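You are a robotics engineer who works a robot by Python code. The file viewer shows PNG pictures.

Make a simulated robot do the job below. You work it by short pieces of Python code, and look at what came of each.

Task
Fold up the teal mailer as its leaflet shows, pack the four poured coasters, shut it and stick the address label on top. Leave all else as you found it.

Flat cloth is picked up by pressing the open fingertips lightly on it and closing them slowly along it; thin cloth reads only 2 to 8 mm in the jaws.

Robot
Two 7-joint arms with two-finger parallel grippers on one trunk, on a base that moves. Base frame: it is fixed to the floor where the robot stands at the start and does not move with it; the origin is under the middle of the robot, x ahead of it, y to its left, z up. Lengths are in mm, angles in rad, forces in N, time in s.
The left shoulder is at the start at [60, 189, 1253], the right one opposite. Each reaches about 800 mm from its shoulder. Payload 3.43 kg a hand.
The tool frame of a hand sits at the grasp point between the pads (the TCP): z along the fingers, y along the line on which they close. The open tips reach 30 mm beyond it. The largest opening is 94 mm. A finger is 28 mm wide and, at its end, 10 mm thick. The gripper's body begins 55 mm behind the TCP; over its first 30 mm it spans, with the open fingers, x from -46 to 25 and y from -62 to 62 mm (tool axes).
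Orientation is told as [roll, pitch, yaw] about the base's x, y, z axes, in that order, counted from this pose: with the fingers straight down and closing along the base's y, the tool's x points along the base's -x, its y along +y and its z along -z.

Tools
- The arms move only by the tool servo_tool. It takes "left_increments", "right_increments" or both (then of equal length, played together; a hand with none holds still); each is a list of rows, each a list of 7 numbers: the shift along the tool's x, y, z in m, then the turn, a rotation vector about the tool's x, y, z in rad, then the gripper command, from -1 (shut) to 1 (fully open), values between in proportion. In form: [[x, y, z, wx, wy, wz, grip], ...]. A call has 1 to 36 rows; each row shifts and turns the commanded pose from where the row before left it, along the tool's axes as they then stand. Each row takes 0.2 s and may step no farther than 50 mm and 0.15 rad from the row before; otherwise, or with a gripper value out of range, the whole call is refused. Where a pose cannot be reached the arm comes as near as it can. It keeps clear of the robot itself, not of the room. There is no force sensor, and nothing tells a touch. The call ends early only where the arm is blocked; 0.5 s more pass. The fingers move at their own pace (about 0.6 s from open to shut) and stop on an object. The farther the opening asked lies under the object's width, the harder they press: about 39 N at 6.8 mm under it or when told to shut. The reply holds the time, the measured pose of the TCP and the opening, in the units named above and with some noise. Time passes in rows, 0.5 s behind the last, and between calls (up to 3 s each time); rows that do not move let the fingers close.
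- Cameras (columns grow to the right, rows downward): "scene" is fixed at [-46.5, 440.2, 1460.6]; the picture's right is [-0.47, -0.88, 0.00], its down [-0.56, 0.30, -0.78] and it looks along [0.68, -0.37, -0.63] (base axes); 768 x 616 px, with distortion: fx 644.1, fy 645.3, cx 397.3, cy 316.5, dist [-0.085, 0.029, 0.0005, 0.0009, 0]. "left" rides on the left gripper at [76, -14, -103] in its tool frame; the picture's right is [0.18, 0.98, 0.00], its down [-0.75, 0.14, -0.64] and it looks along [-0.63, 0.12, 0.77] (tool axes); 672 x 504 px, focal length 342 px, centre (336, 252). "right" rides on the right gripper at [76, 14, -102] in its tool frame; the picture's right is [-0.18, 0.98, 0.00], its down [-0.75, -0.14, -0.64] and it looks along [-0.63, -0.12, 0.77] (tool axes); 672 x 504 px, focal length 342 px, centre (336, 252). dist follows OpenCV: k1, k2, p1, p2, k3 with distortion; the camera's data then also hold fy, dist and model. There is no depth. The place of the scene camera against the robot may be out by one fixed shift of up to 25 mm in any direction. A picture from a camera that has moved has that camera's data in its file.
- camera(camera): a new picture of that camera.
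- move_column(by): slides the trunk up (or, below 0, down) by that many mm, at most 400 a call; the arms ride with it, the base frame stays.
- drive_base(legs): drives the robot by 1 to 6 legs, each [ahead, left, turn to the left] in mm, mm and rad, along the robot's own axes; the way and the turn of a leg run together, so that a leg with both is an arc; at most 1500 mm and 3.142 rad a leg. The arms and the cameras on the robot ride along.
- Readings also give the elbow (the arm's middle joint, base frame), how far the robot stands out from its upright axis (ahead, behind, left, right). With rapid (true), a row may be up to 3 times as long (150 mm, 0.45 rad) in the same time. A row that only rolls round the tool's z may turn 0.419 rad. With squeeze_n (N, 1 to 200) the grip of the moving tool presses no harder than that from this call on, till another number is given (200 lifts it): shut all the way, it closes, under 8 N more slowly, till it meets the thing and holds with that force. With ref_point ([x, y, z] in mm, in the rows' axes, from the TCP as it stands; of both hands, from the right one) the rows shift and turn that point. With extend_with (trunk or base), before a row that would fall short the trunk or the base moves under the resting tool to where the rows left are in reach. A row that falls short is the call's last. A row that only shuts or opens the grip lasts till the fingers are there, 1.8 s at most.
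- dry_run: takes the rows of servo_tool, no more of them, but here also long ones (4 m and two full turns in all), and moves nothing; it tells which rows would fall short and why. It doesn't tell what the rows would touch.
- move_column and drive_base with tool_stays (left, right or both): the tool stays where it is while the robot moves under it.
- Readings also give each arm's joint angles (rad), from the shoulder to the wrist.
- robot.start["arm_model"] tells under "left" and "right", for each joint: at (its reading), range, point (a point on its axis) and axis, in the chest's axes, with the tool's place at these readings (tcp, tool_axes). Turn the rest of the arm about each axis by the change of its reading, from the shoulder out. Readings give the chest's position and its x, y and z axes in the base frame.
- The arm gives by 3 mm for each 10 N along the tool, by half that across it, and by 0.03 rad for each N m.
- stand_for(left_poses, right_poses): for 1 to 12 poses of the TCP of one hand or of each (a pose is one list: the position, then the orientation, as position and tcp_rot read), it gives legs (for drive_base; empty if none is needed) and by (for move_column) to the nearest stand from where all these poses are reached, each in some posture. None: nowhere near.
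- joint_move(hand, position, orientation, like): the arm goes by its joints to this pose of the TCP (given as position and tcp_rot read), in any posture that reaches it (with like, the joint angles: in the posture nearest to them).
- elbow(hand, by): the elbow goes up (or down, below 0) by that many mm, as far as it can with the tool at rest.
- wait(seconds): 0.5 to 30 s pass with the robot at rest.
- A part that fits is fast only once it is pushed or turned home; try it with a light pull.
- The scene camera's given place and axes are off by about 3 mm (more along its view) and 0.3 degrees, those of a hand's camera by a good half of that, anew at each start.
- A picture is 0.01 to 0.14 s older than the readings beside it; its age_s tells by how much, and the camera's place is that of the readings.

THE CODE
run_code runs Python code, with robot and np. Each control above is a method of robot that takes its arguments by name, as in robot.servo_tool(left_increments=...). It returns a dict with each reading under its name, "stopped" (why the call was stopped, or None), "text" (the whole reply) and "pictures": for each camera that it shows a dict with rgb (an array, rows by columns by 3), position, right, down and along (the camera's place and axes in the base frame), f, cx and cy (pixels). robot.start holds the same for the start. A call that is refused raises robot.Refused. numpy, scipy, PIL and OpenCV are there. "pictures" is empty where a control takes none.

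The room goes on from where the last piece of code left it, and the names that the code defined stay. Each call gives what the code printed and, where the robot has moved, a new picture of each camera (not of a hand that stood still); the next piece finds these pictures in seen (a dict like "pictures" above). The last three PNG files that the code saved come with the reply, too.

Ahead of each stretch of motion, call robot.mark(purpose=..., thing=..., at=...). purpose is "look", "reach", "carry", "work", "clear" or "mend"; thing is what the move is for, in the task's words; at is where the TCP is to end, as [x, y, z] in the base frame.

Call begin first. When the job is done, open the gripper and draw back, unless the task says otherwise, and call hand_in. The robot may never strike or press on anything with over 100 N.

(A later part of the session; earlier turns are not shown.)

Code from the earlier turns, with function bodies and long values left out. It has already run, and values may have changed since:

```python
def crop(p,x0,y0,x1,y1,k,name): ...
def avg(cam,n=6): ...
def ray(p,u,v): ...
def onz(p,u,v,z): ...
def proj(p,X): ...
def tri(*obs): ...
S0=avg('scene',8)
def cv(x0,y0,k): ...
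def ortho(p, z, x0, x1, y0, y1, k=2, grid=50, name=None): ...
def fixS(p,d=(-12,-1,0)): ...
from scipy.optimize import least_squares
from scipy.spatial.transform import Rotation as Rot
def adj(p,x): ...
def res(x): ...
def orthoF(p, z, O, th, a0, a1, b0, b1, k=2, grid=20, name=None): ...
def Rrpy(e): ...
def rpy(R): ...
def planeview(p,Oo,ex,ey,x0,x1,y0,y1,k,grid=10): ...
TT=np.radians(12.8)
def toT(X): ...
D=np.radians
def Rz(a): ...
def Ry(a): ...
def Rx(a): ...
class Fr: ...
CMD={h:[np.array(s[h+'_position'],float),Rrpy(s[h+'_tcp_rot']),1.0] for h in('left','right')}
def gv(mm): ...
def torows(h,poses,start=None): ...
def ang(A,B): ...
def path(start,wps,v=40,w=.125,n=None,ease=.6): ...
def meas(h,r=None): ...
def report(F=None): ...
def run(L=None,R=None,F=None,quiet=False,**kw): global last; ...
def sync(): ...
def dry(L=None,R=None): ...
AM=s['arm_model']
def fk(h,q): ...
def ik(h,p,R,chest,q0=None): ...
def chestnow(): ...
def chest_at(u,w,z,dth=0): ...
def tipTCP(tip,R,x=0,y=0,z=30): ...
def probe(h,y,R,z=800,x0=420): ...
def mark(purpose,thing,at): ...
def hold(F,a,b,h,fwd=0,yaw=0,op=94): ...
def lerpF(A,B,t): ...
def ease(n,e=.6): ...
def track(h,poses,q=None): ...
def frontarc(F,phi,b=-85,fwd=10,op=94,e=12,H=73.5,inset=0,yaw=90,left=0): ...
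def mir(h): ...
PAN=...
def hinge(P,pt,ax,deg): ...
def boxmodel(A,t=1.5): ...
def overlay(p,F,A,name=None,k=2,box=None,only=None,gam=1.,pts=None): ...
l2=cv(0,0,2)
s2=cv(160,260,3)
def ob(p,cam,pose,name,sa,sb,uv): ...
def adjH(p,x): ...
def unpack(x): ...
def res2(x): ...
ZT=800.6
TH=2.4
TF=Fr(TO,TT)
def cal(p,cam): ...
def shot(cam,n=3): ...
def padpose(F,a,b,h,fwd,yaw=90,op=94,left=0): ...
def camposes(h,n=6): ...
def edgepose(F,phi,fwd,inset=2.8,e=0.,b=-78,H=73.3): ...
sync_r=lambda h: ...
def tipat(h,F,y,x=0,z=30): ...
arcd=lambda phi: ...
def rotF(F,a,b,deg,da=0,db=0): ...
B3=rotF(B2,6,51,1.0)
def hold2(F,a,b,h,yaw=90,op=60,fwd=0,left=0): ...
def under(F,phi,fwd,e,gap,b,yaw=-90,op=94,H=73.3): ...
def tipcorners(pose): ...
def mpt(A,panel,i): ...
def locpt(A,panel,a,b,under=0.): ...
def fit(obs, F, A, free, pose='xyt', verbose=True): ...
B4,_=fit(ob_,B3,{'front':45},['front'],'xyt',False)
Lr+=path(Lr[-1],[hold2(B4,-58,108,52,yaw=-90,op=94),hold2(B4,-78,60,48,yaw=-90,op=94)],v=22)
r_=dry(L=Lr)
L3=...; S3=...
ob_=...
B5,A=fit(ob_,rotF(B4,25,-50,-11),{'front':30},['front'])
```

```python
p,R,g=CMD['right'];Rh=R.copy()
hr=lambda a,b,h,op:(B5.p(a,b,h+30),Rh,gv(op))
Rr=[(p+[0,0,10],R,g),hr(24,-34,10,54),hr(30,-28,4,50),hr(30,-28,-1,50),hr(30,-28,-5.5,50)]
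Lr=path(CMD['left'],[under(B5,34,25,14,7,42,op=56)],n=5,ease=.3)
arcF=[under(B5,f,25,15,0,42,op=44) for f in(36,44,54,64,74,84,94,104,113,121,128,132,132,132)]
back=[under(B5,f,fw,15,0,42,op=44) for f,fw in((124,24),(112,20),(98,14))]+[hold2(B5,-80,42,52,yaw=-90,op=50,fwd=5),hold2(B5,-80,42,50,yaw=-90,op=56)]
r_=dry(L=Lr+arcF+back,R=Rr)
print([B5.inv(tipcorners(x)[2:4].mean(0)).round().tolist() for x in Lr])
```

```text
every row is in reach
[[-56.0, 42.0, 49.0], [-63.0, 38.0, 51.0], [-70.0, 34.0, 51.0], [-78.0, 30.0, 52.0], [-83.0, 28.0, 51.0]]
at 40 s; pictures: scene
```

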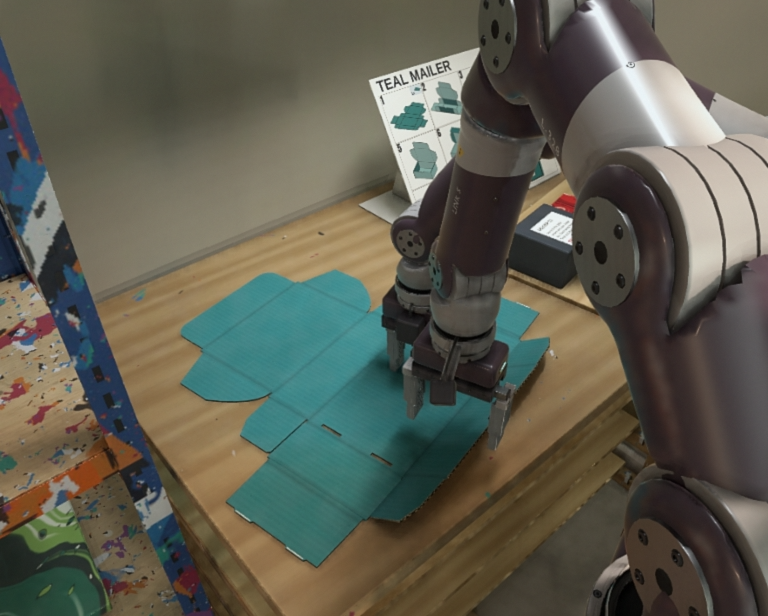

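```python
print([B5.inv(x[0]+x[1]@[0,-(x[2]+1)*23.5,30]).round().tolist() for x in Lr])
mark('work','front wall of the teal mailer',arcF[-1][0])
run(L=Lr+arcF[:-1],R=Rr,F=B5)
print(tipat('left',B5,-22))
L3=shot('left');S3=shot('scene');R3=shot('right');overlay(L3,B5,{'front':132},'a.png',2,gam=.8);overlay(S3,B5,{'front':132},'b.png',3,(160,260,600,600));
```

```text
[[-150.0, 45.0, 43.0], [-147.0, 45.0, 37.0], [-144.0, 44.0, 31.0], [-141.0, 43.0, 27.0], [-139.0, 42.0, 25.0]]
left at [-30.7  42.8  81.4] err [0.8 0.8 1.6] rot err mrad [-4.   5.3 -3.1] open 43.9 q [-0.46, 0.38, 1.0, 1.34, -1.31, 0.27, 0.36]
right at [ 28.1 -28.   32.9] err [-1.9  0.   8.4] rot err mrad [ 1.3 -1.8  2.5] open 49.3 q [-0.36, 1.42, -0.3, 1.31, 0.0, 0.71, -1.61]
[-38.1  42.7  45. ]
at 44 s; pictures: scene, right, left, a.png, b.png
```

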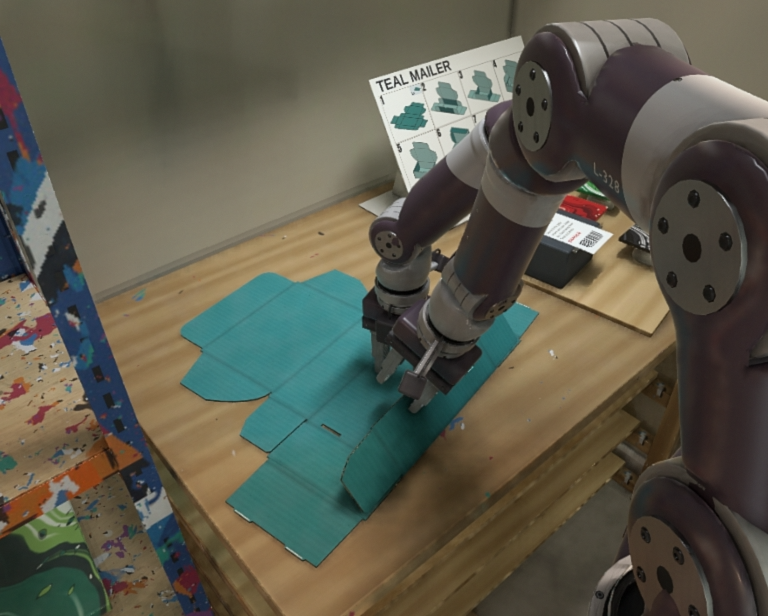

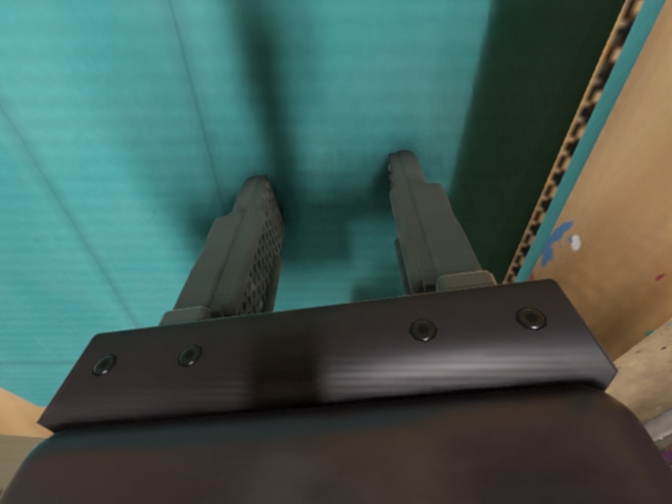

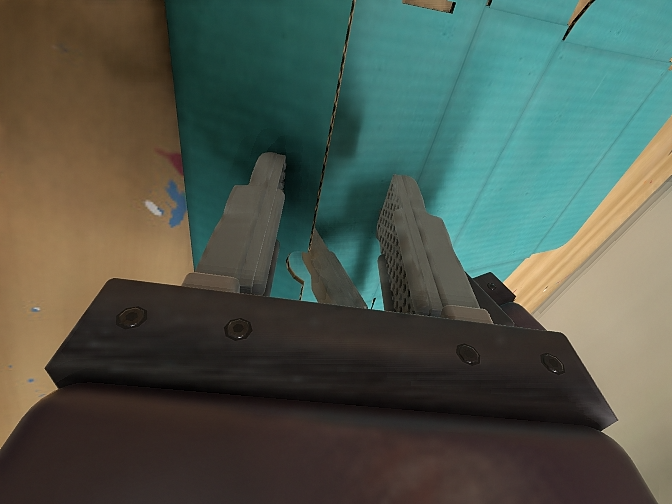

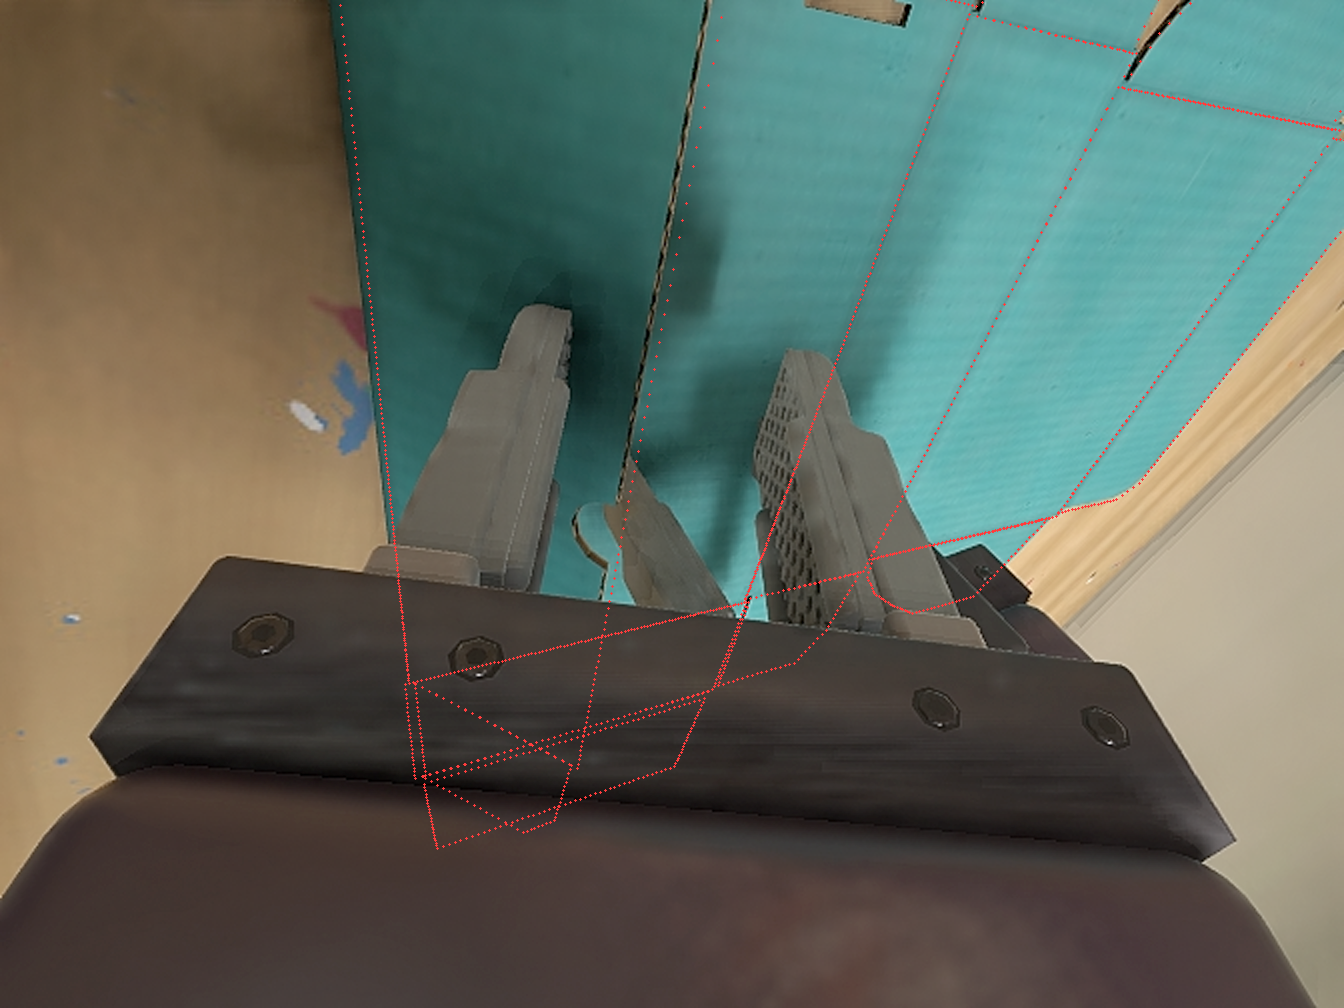

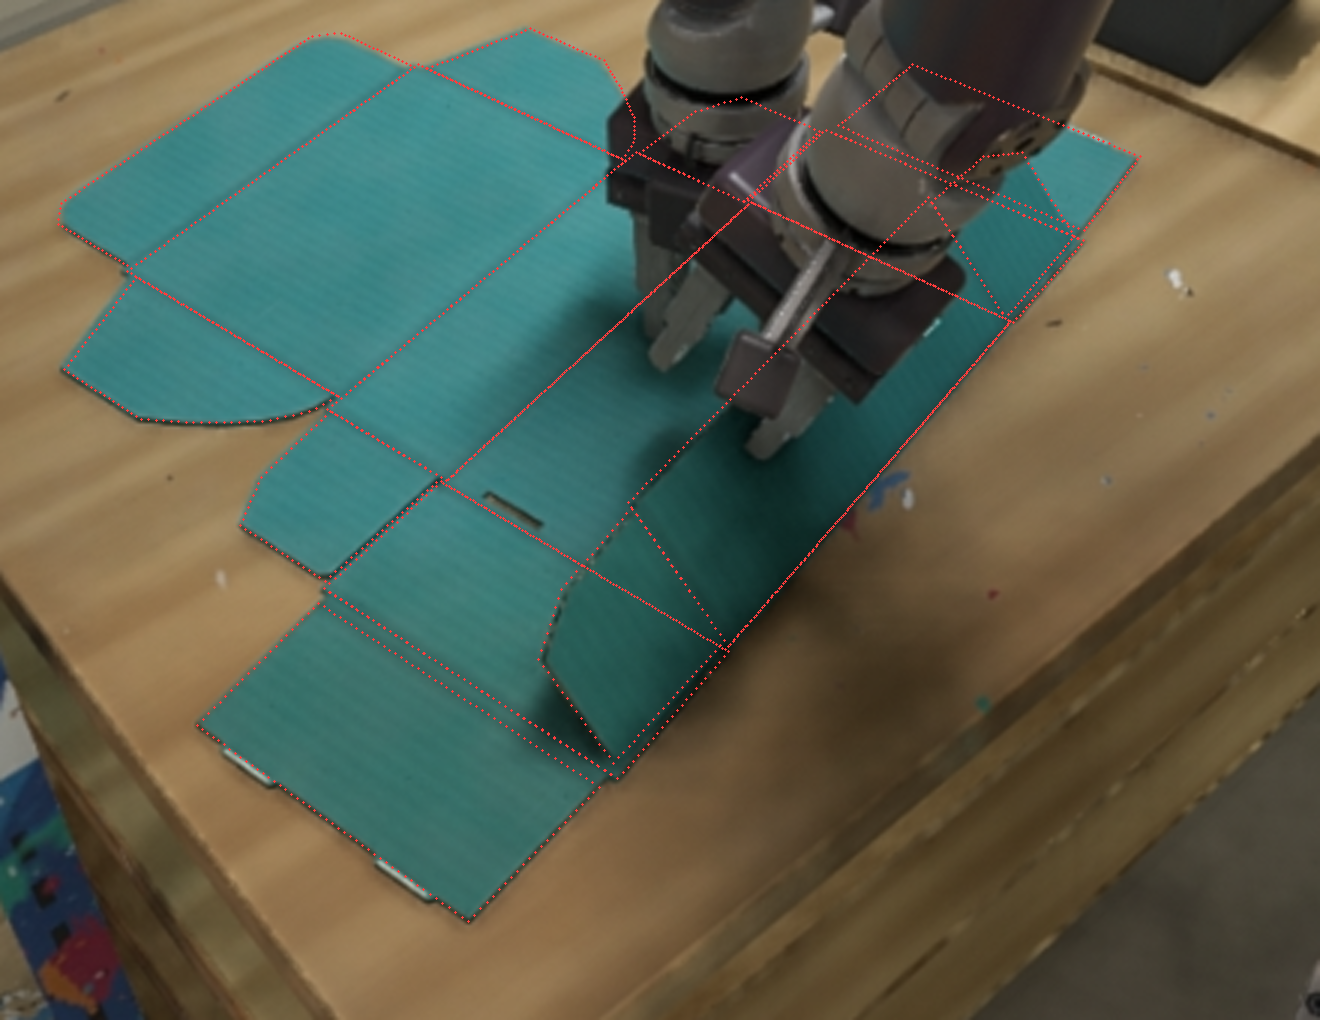

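```python
mark('work','front wall of the teal mailer',back[-1][0])
run(L=back,F=B5)
L3=shot('left');S3=shot('scene');R3=shot('right');overlay(L3,B5,{'front':85},'a.png',2,gam=.8);overlay(S3,B5,{'front':85},'b.png',3,(160,260,600,600));
```

```text
Traceback (most recent call last):
  File "code37", line 3, in <module>
    run(L=back,F=B5)
    ~~~^^^^^^^^^^^^^
  File "code10", line 58, in run
    r_=robot.servo_tool(**a,**kw);last={**last,**r_}
Refused: row 4 steps farther than a row can; nothing moved
at 44 s; pictures: scene
```

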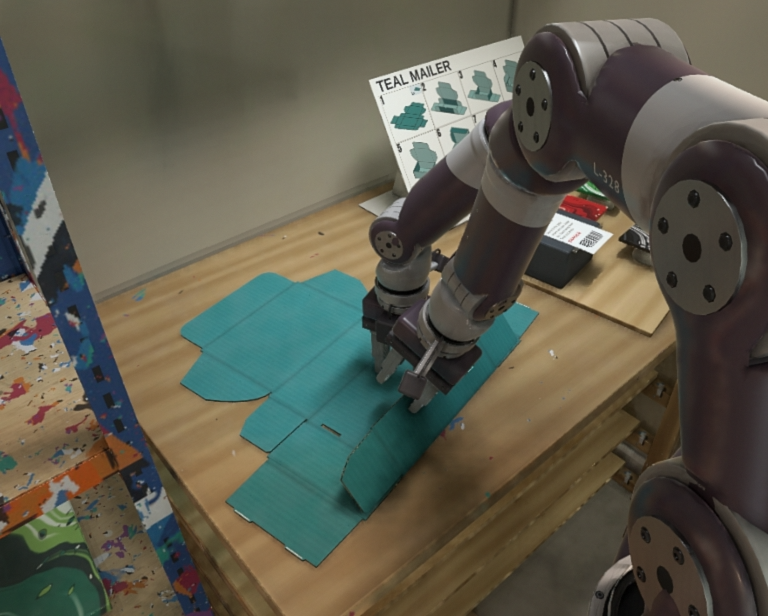

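```python
Lr=path(CMD['left'],back,v=20)
mark('work','front wall of the teal mailer',back[-1][0])
run(L=Lr,F=B5)
L3=shot('left');S3=shot('scene');R3=shot('right');overlay(L3,B5,{'front':85},'a.png',2,gam=.8);overlay(S3,B5,{'front':85},'b.png',3,(160,260,600,600));
```

```text
left at [-77.8  42.6  80.2] err [2.2 0.6 0.2] rot err mrad [ 2.   5.  -4.1] open 56.5 q [-0.39, 0.85, 0.1, 1.83, 0.0, 0.36, -0.95]
right at [ 28.1 -28.   32.8] err [-1.9  0.   8.3] rot err mrad [ 1.3 -1.8  2.5] open 49.3 q [-0.36, 1.42, -0.3, 1.31, 0.0, 0.71, -1.61]
at 46 s; pictures: scene, left, a.png, b.png
```

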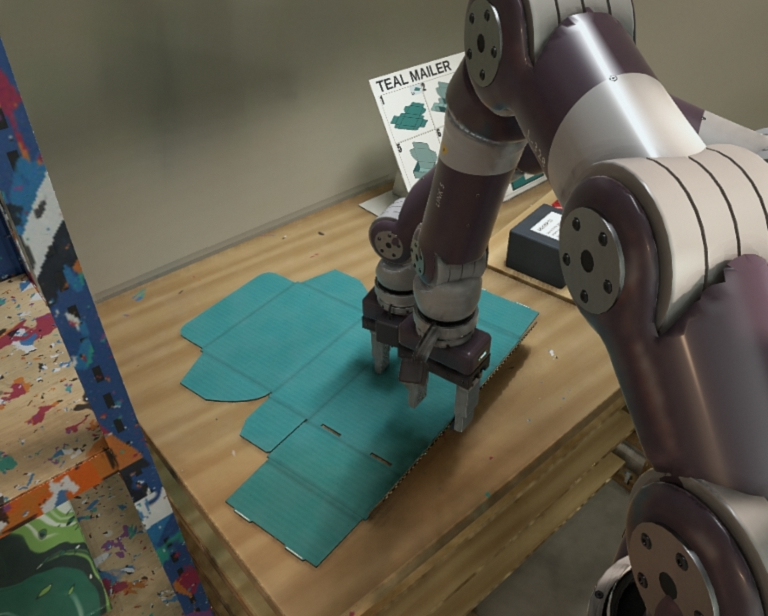

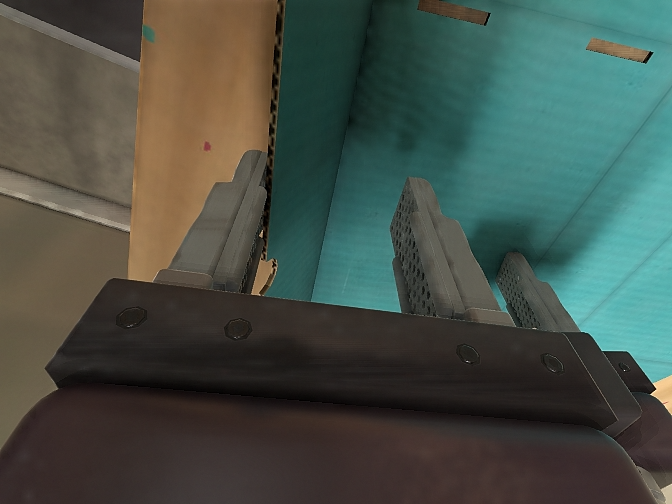

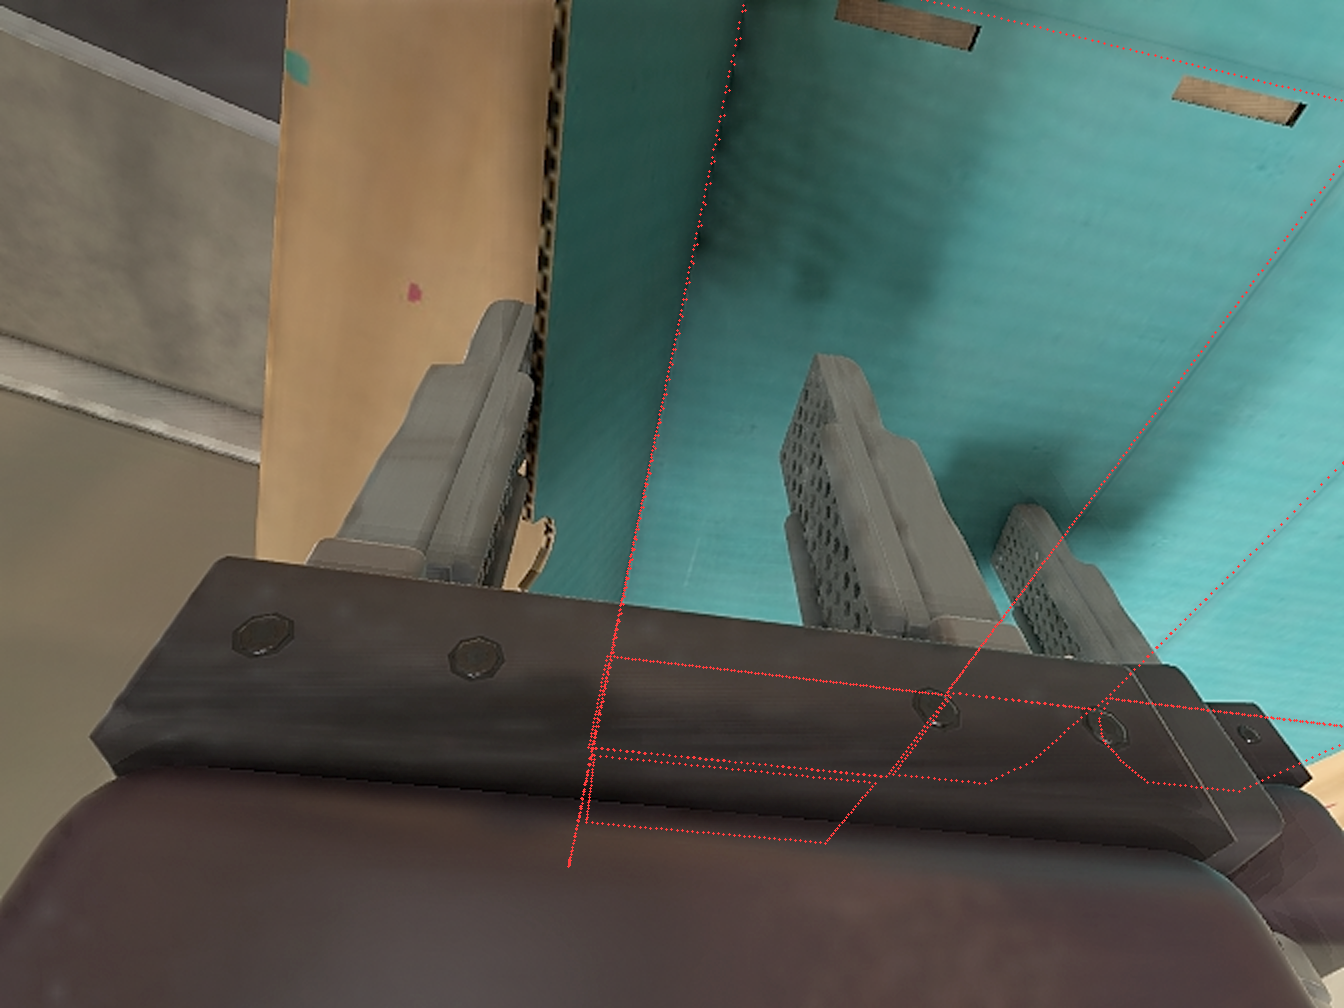

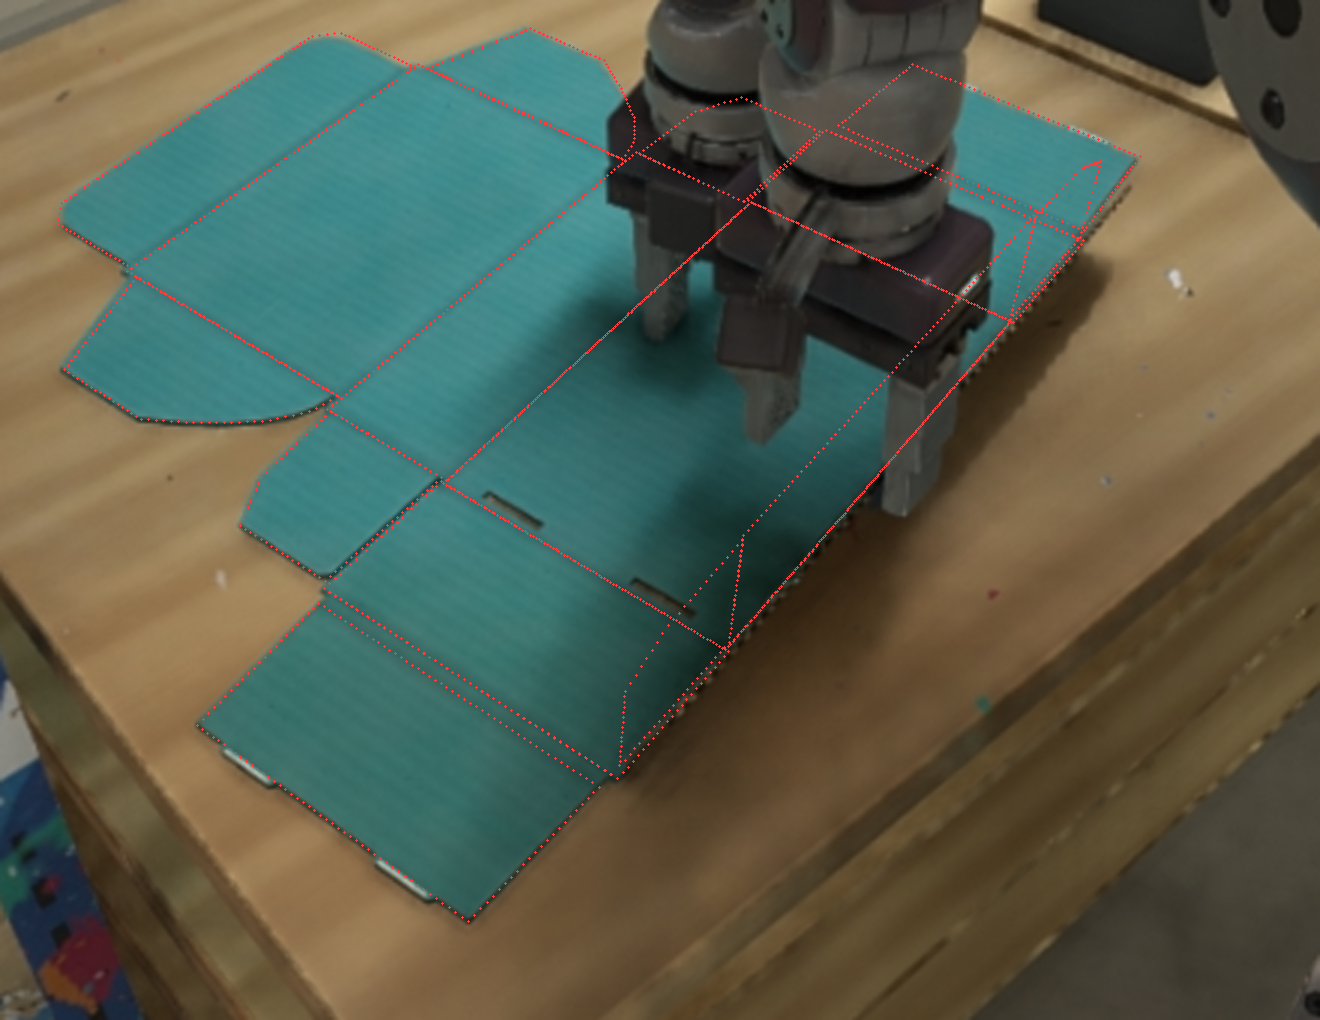

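```python
p,R,g=CMD['left']
mark('clear','front wall of the teal mailer',p)
run(L=[(p,R,1.)],F=B5)
L3=shot('left');S3=shot('scene');overlay(L3,B5,{'front':58},'a.png',2,gam=.8);overlay(S3,B5,{'front':58},'b.png',3,(160,260,600,600));
```

```text
left at [-77.5  42.6  80.2] err [2.5 0.6 0.2] rot err mrad [ 2.   5.  -4.1] open 94.0 q [-0.39, 0.85, 0.1, 1.83, 0.0, 0.36, -0.95]
right at [ 28.1 -28.   32.8] err [-1.9  0.   8.3] rot err mrad [ 1.3 -1.8  2.5] open 49.3 q [-0.36, 1.41, -0.3, 1.31, 0.0, 0.71, -1.61]
at 46 s; pictures: scene, left, a.png, b.png
```

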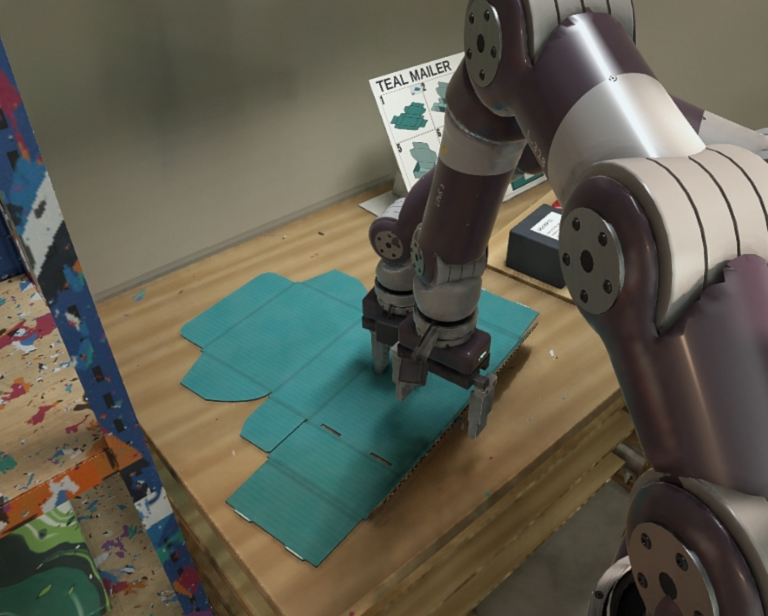

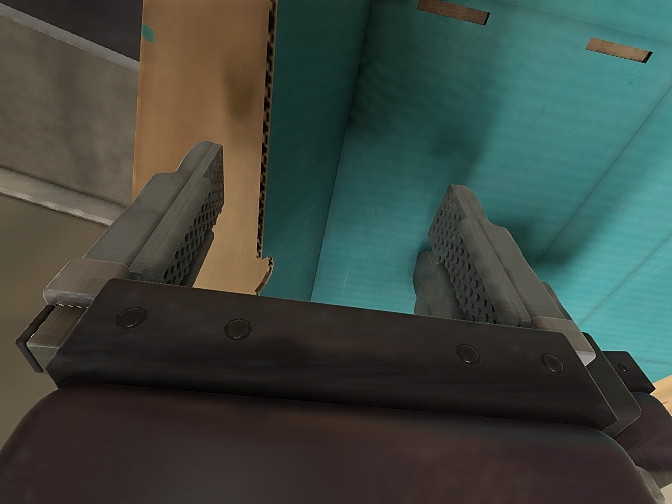

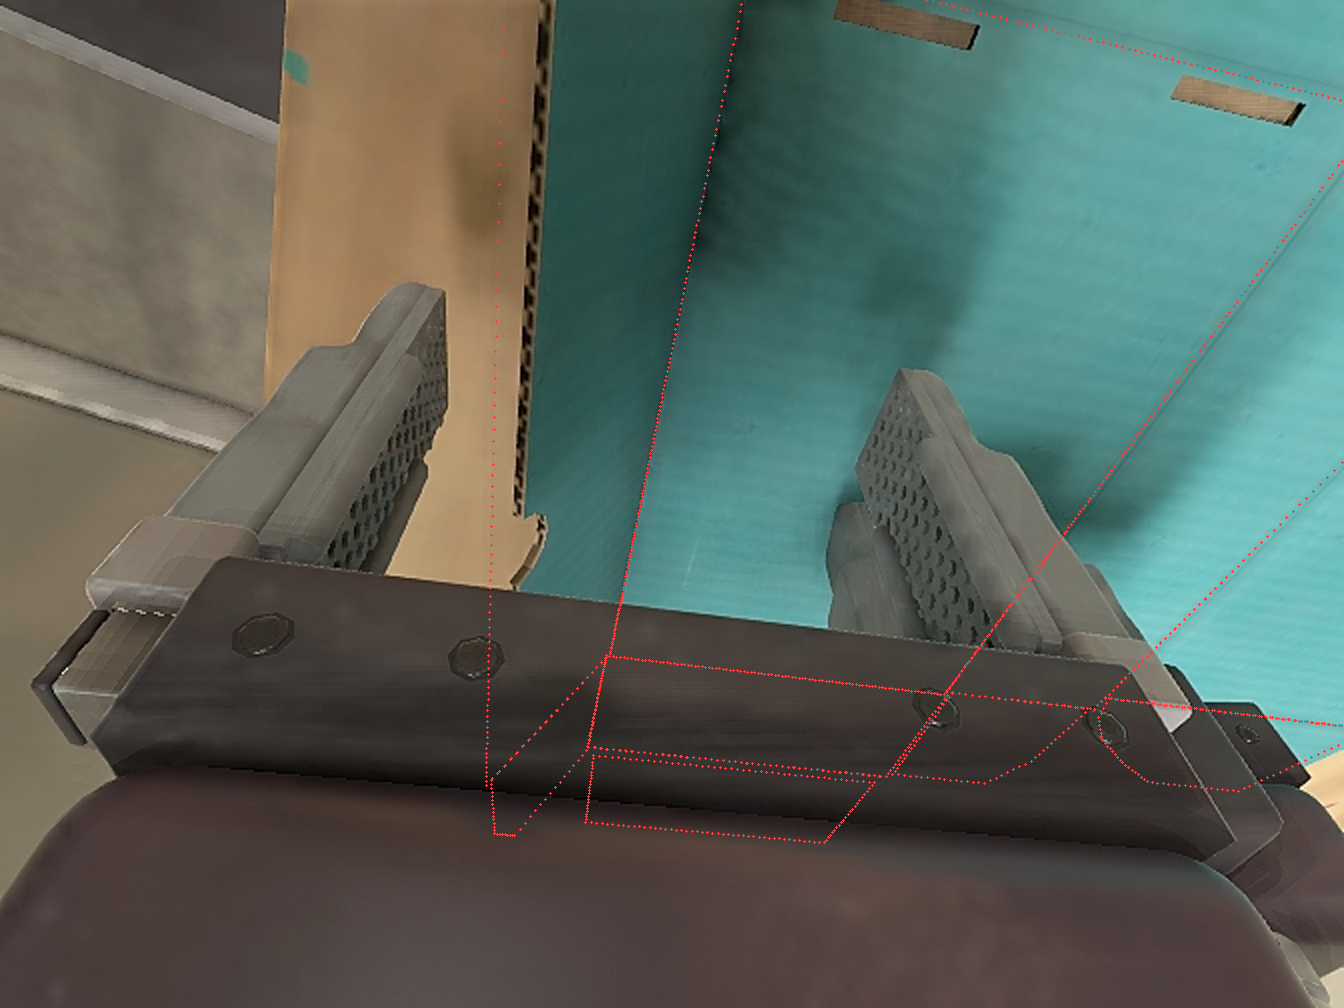

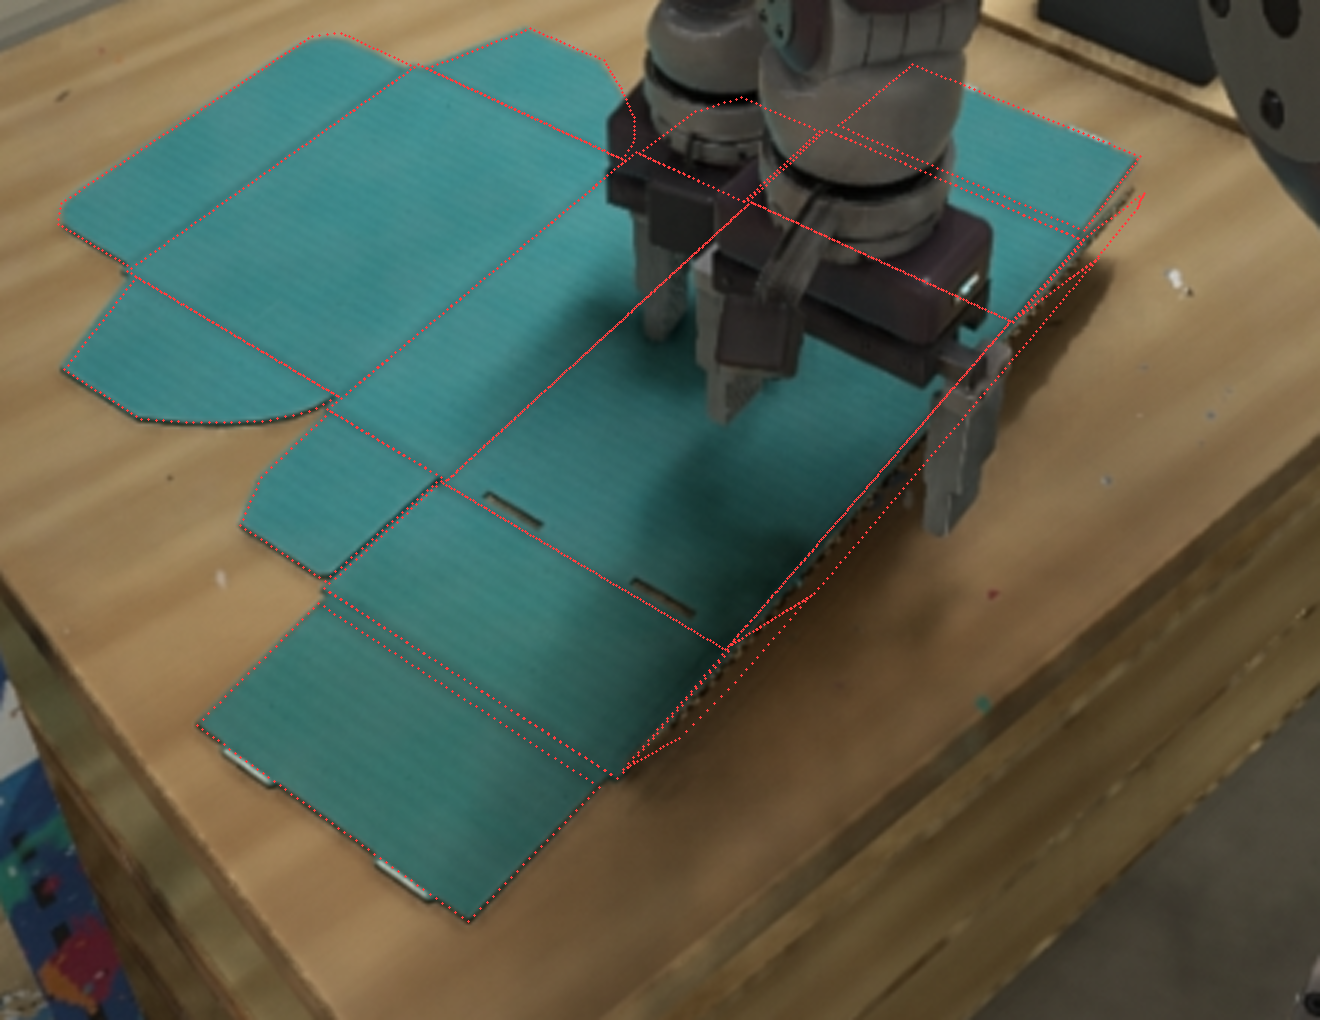

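```python
rng=np.random.default_rng(0)
def allik(h,p,R,n=24,chest=None):
    lo,hi=np.array(AM[h]['range']).T;S=[]
    for i in range(n):
        q0=np.r_[0,.9,.3,1.6,rng.uniform(lo[4:],hi[4:])]
        q,e=ik(h,p,R,chest or chestnow(),q0)
        if e<1 and not any(np.abs(q[4:]-x[4:]).max()<.8 for x in S): S.append(q)
    return [np.round(q,2).tolist() for q in S]
B6=Fr(TF.p(46,-275,0),TT)
for nm,tip in(('under',(185,-95,70)),('up',(90,-95,115)),('end',(30,-85,10))):
    for yaw in(-90,0,90,180):
        R=B6.rot(yaw,0,70 if nm!='end' else 45);print(nm,yaw,allik('right',tipTCP(B6.p(*tip),R),R,14))
for nm,tip in(('bear',(90,170,45)),('bear2',(50,65,40)),('fear',(-90,170,45))):
    R=B6.rot(90,0,-68);print(nm,allik('left',tipTCP(B6.p(*tip),R),R,14))
S0c=cal(S0,'scene');c5=cv(460,150,5)
for nm,uv in(('board FL top',(38,532)),('board FL bot',(38,543)),('disp base BL',(231,578)),('disp base FL',(507,693)),('disp base FR',(660,540))): print(nm,[TF.inv(onz(S0c,*c5(*uv),ZT+h)) for h in(0,7,10)])
for nm,uv in(('top BL',(250,405)),('top FL',(548,520)),('top BR',(418,268))): print(nm,[TF.inv(onz(S0c,*c5(*uv),ZT+h)) for h in(60,70,80,90)])
```

```text
under -90 [[0.18, 1.46, 0.06, 1.01, -1.92, -1.39, -2.52]]
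under 0 [[0.18, 1.5, -0.02, 1.06, -1.92, -1.39, 2.18]]
under 90 [[0.18, 1.45, 0.09, 0.99, -1.92, -1.39, 0.62]]
under 180 [[0.18, 1.42, 0.14, 0.95, -1.92, -1.4, -0.94]]
up -90 [[0.23, 1.01, 0.36, 1.48, -1.89, -1.31, -2.83]]
up 0 [[0.22, 1.0, 0.37, 1.47, -1.89, -1.31, 1.88]]
up 90 [[0.23, 1.11, 0.14, 1.62, -1.88, -1.3, 0.28]]
up 180 [[0.23, 1.09, 0.19, 1.59, -1.88, -1.3, -1.29]]
end -90 [[0.08, 1.08, 0.21, 1.84, 1.47, 0.79, 0.03], [0.08, 0.51, 1.34, 0.97, -1.95, -0.87, -2.7]]
end 0 [[0.08, 1.0, 0.35, 1.75, 1.45, 0.79, -1.52], [0.08, 1.07, 0.23, 1.83, -1.67, -0.79, 1.6]]
end 90 [[0.08, 0.94, 0.47, 1.68, -1.71, -0.8, 0.08], [0.08, 0.8, 0.73, 1.49, 1.37, 0.81, -2.97]]
end 180 [[0.08, 0.63, 1.08, 1.21, -1.87, -0.83, -1.26], [0.08, 0.89, 0.56, 1.61, 1.41, 0.8, 1.68]]
bear [[0.53, 1.34, 0.21, 1.14, -2.21, -1.43, -2.75]]
bear2 [[0.35, 1.14, 0.44, 1.4, -1.98, -1.24, -2.97]]
fear [[0.82, 0.63, 1.37, 0.91, -2.44, -1.36, -2.97]]
board FL top [array([ 375.2, -609.4,    0. ]), array([ 368.2, -601.6,    7. ]), array([ 365.2, -598.2,   10. ])]
board FL bot [array([ 370.3, -604.4,    0. ]), array([ 363.4, -596.6,    7. ]), array([ 360.4, -593.2,   10. ])]
disp base BL [array([ 310.7, -640. ,    0. ]), array([ 304.4, -631.8,    7. ]), array([ 301.7, -628.3,   10. ])]
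disp base FL [array([ 204.6, -659.5,    0. ]), array([ 199.5, -651.1,    7. ]), array([ 197.3, -647.5,   10. ])]
disp base FR [array([ 225.6, -775.6,    0. ]), array([ 220.2, -765.9,    7. ]), array([ 217.9, -761.8,   10. ])]
top BL [array([ 322.1, -653.5,   60. ]), array([ 312. , -640.3,   70. ]), array([ 301.9, -627.1,   80. ]), array([ 291.8, -614. ,   90. ])]
top FL [array([ 210.8, -674. ,   60. ]), array([ 202.6, -660.5,   70. ]), array([ 194.4, -646.9,   80. ]), array([ 186.2, -633.4,   90. ])]
top BR [array([ 345.2, -773.5,   60. ]), array([ 334.7, -758.3,   70. ]), array([ 324.2, -743.1,   80. ]), array([ 313.7, -727.8,   90. ])]
at 46 s; pictures: none, as the robot has not moved
```

```python
def pressF(F,phi,fwd,r_=57,b=42,op=44):
    # near finger's tip on the outer face of the front wall, true contact by its lowest corner
    f=D(phi);R=F.rot(-90,fwd);n=np.array([-np.sin(f),0,-np.cos(f)])
    P=np.array([-76-r_*np.cos(f),b,TH/2+r_*np.sin(f)])+n*TH/2
    Rl=F.R.T@R;d=-Rl[:,1]*7.5@n   # outer corner (rounded) against the pad's corner
    return (tipTCP(F.p(P-n*min(d,0)),R,y=-op/2),R,gv(op))
Lr=path(CMD['left'],[under(B5,66,12,16,3,42,op=60),under(B5,84,20,16,0,42,op=46),pressF(B5,104,24),pressF(B5,122,24),pressF(B5,136,22)],v=15)
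n1=len(Lr)
Lr+=[pressF(B5,f,fw) for f,fw in((140,21),(146,19),(154,17),(160,15))]
p,R,g=CMD['right']
Rr=[(p,R,g)]*n1+path(CMD['right'],[(p+B5.R@[6,-3,25],R,g),(p+B5.R@[15,-60,100],R,gv(20))],n=4,ease=.3)
r_=dry(L=Lr,R=Rr);print(n1)
if 'every row' in r_['text']:
    mark('work','front wall of the teal mailer',Lr[-1][0])
    run(L=Lr,R=Rr,F=B5)
    L3=shot('left');S3=shot('scene');overlay(L3,B5,{'front':160},'a.png',2,gam=.8);overlay(S3,B5,{'front':160},'b.png',3,(160,260,600,600));
```

```text
every row is in reach
8
left at [-10.9  43.2  69.1] err [-1.5  1.2 12.6] rot err mrad [-7.   1.8 -8.1] open 43.6 q [-0.37, 0.86, 0.21, 1.7, -0.76, 0.2, -0.25]
right at [ 43.4 -88.1 125.4] err [-1.6 -0.1  0.9] rot err mrad [ 3.6 -3.4  2.5] open 20.4 q [-0.24, 1.25, -0.32, 1.34, 0.0, 0.88, -1.73]
at 50 s; pictures: scene, right, left, a.png, b.png
```

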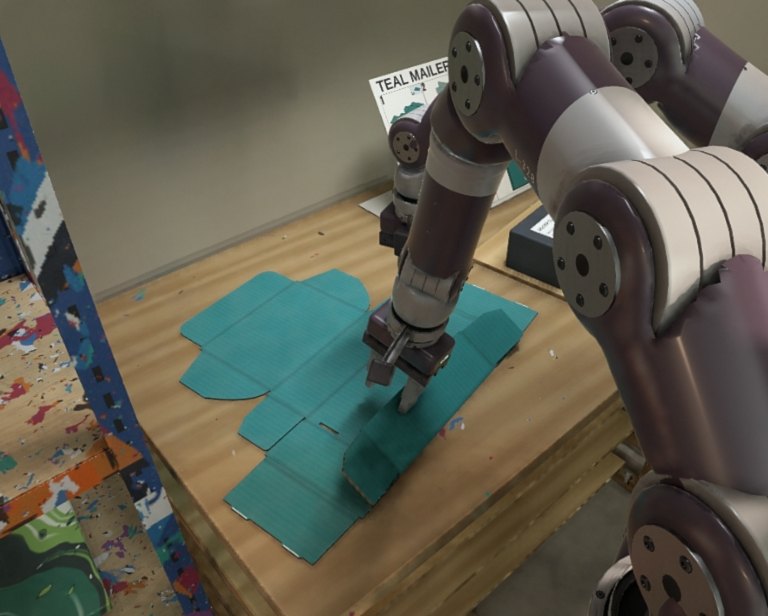

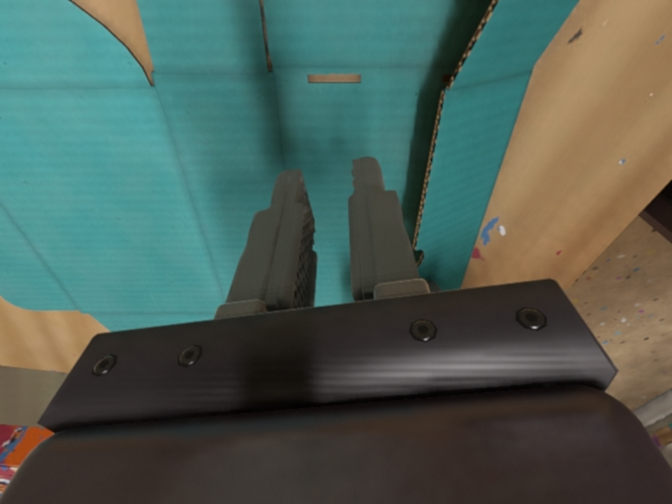

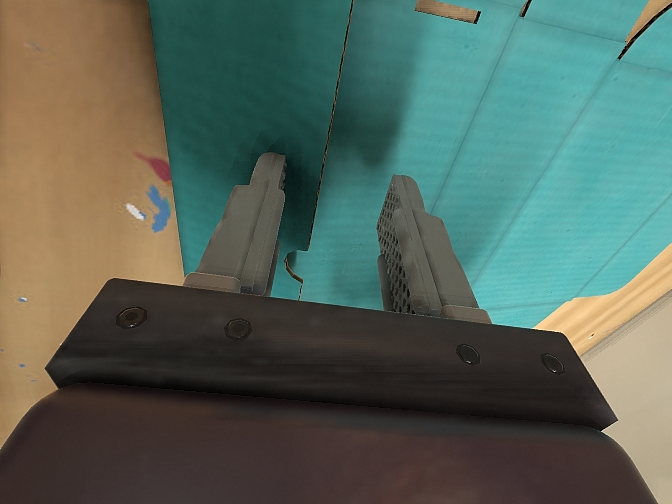

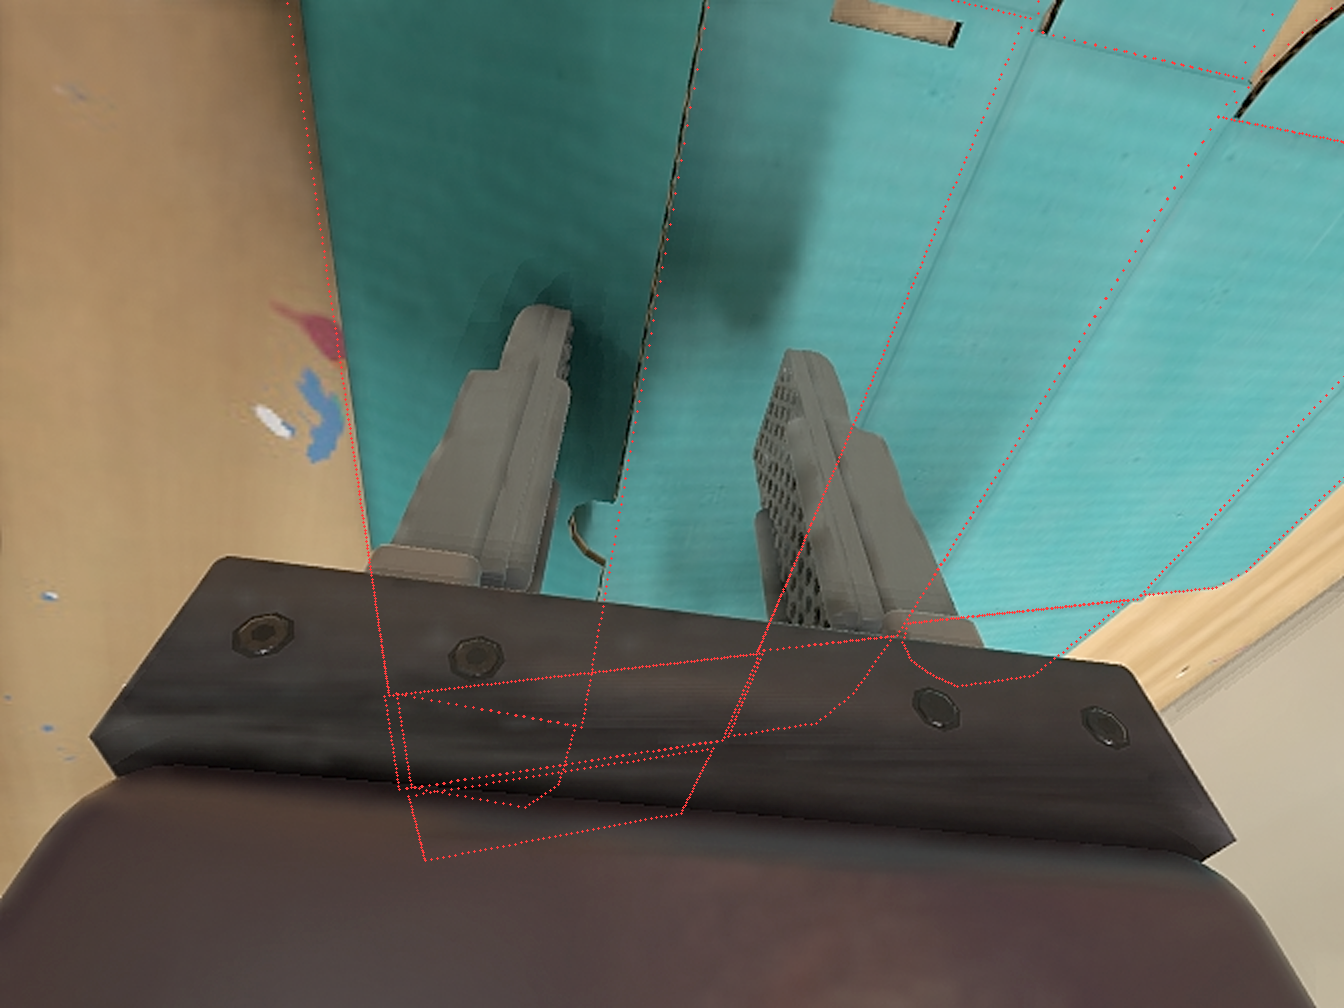

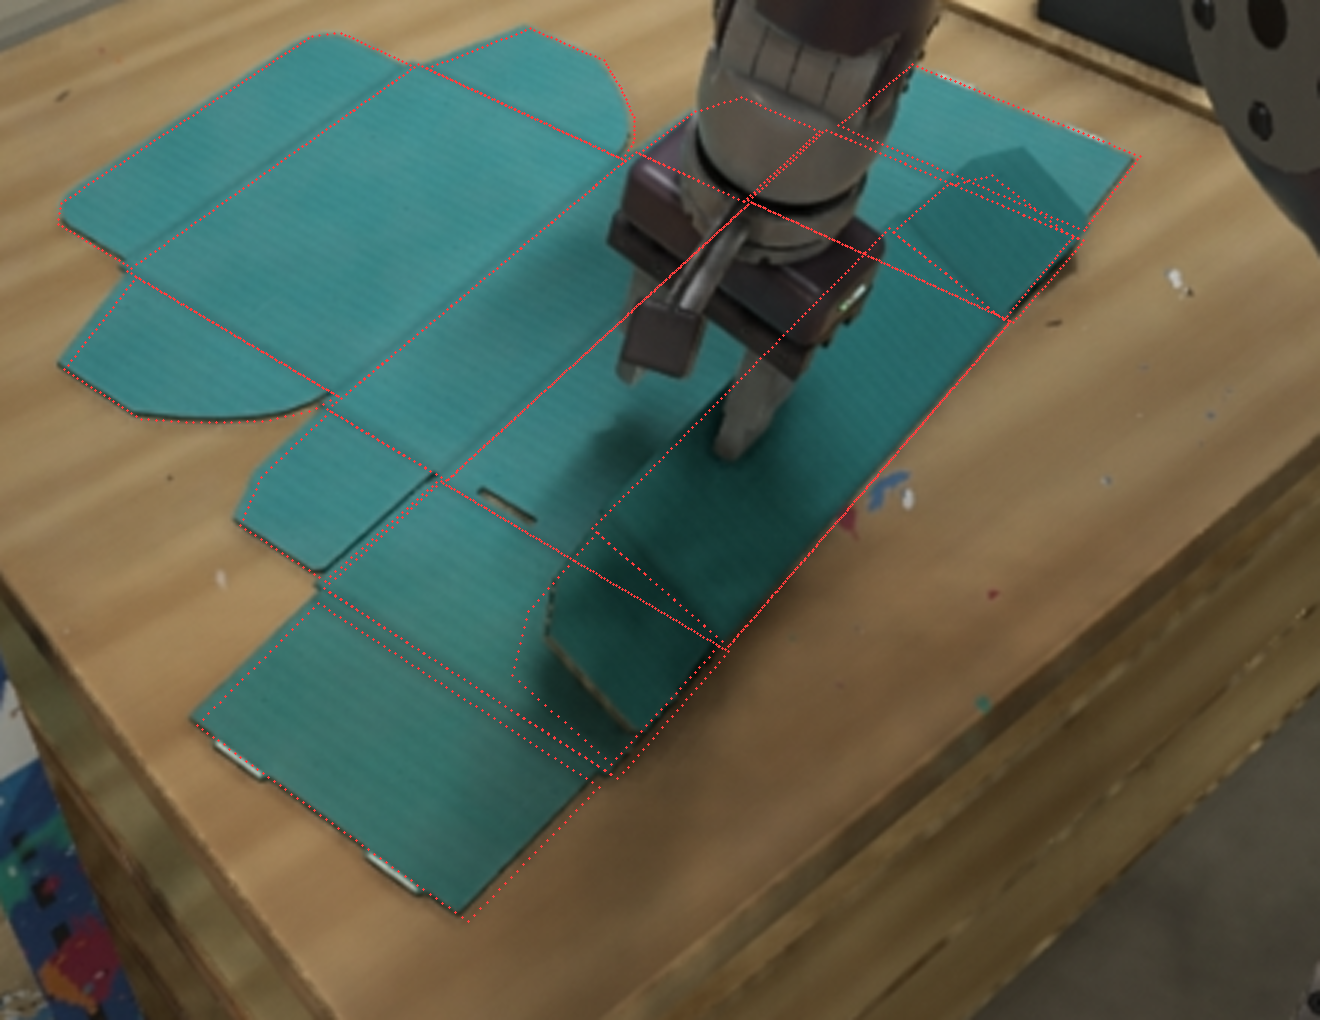

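```python
B5=rotF(B5,0,0,-0.4,da=2.7)
def astride(F,phi,b,op,r_=50,fwd=None):
    fwd=90-phi if fwd is None else fwd;R=F.rot(-90,fwd)
    return (tipTCP(F.p(-76-r_*np.cos(D(phi)),b,TH/2+r_*np.sin(D(phi))),R),R,gv(op))
Lr=path(CMD['left'],[pressF(B5,146,18),pressF(B5,132,21),pressF(B5,112,21),pressF(B5,92,18,r_=54),astride(B5,76,38,50)],v=20)
mark('work','front wall of the teal mailer',Lr[-1][0])
run(L=Lr,F=B5)
L3=shot('left');S3=shot('scene');R3=shot('right');overlay(L3,B5,{'front':76},'a.png',2,gam=.8);overlay(S3,B5,{'front':76},'b.png',3,(160,260,600,600));overlay(R3,B5,{'front':76},'c.png',2,gam=.8);
```

```text
left at [-93.6  37.2  81.2] err [ 1.8 -0.8  2.4] rot err mrad [-4.   3.3  1.9] open 49.9 q [-0.51, 0.55, 0.57, 1.75, -1.06, 0.18, 0.2]
right at [ 43.3 -87.9 123.4] err [ 0.4 -0.2 -1.1] rot err mrad [ 3.3 -1.4  2.5] open 20.4 q [-0.24, 1.25, -0.32, 1.34, 0.0, 0.87, -1.73]
at 52 s; pictures: scene, left, a.png, b.png, c.png
```

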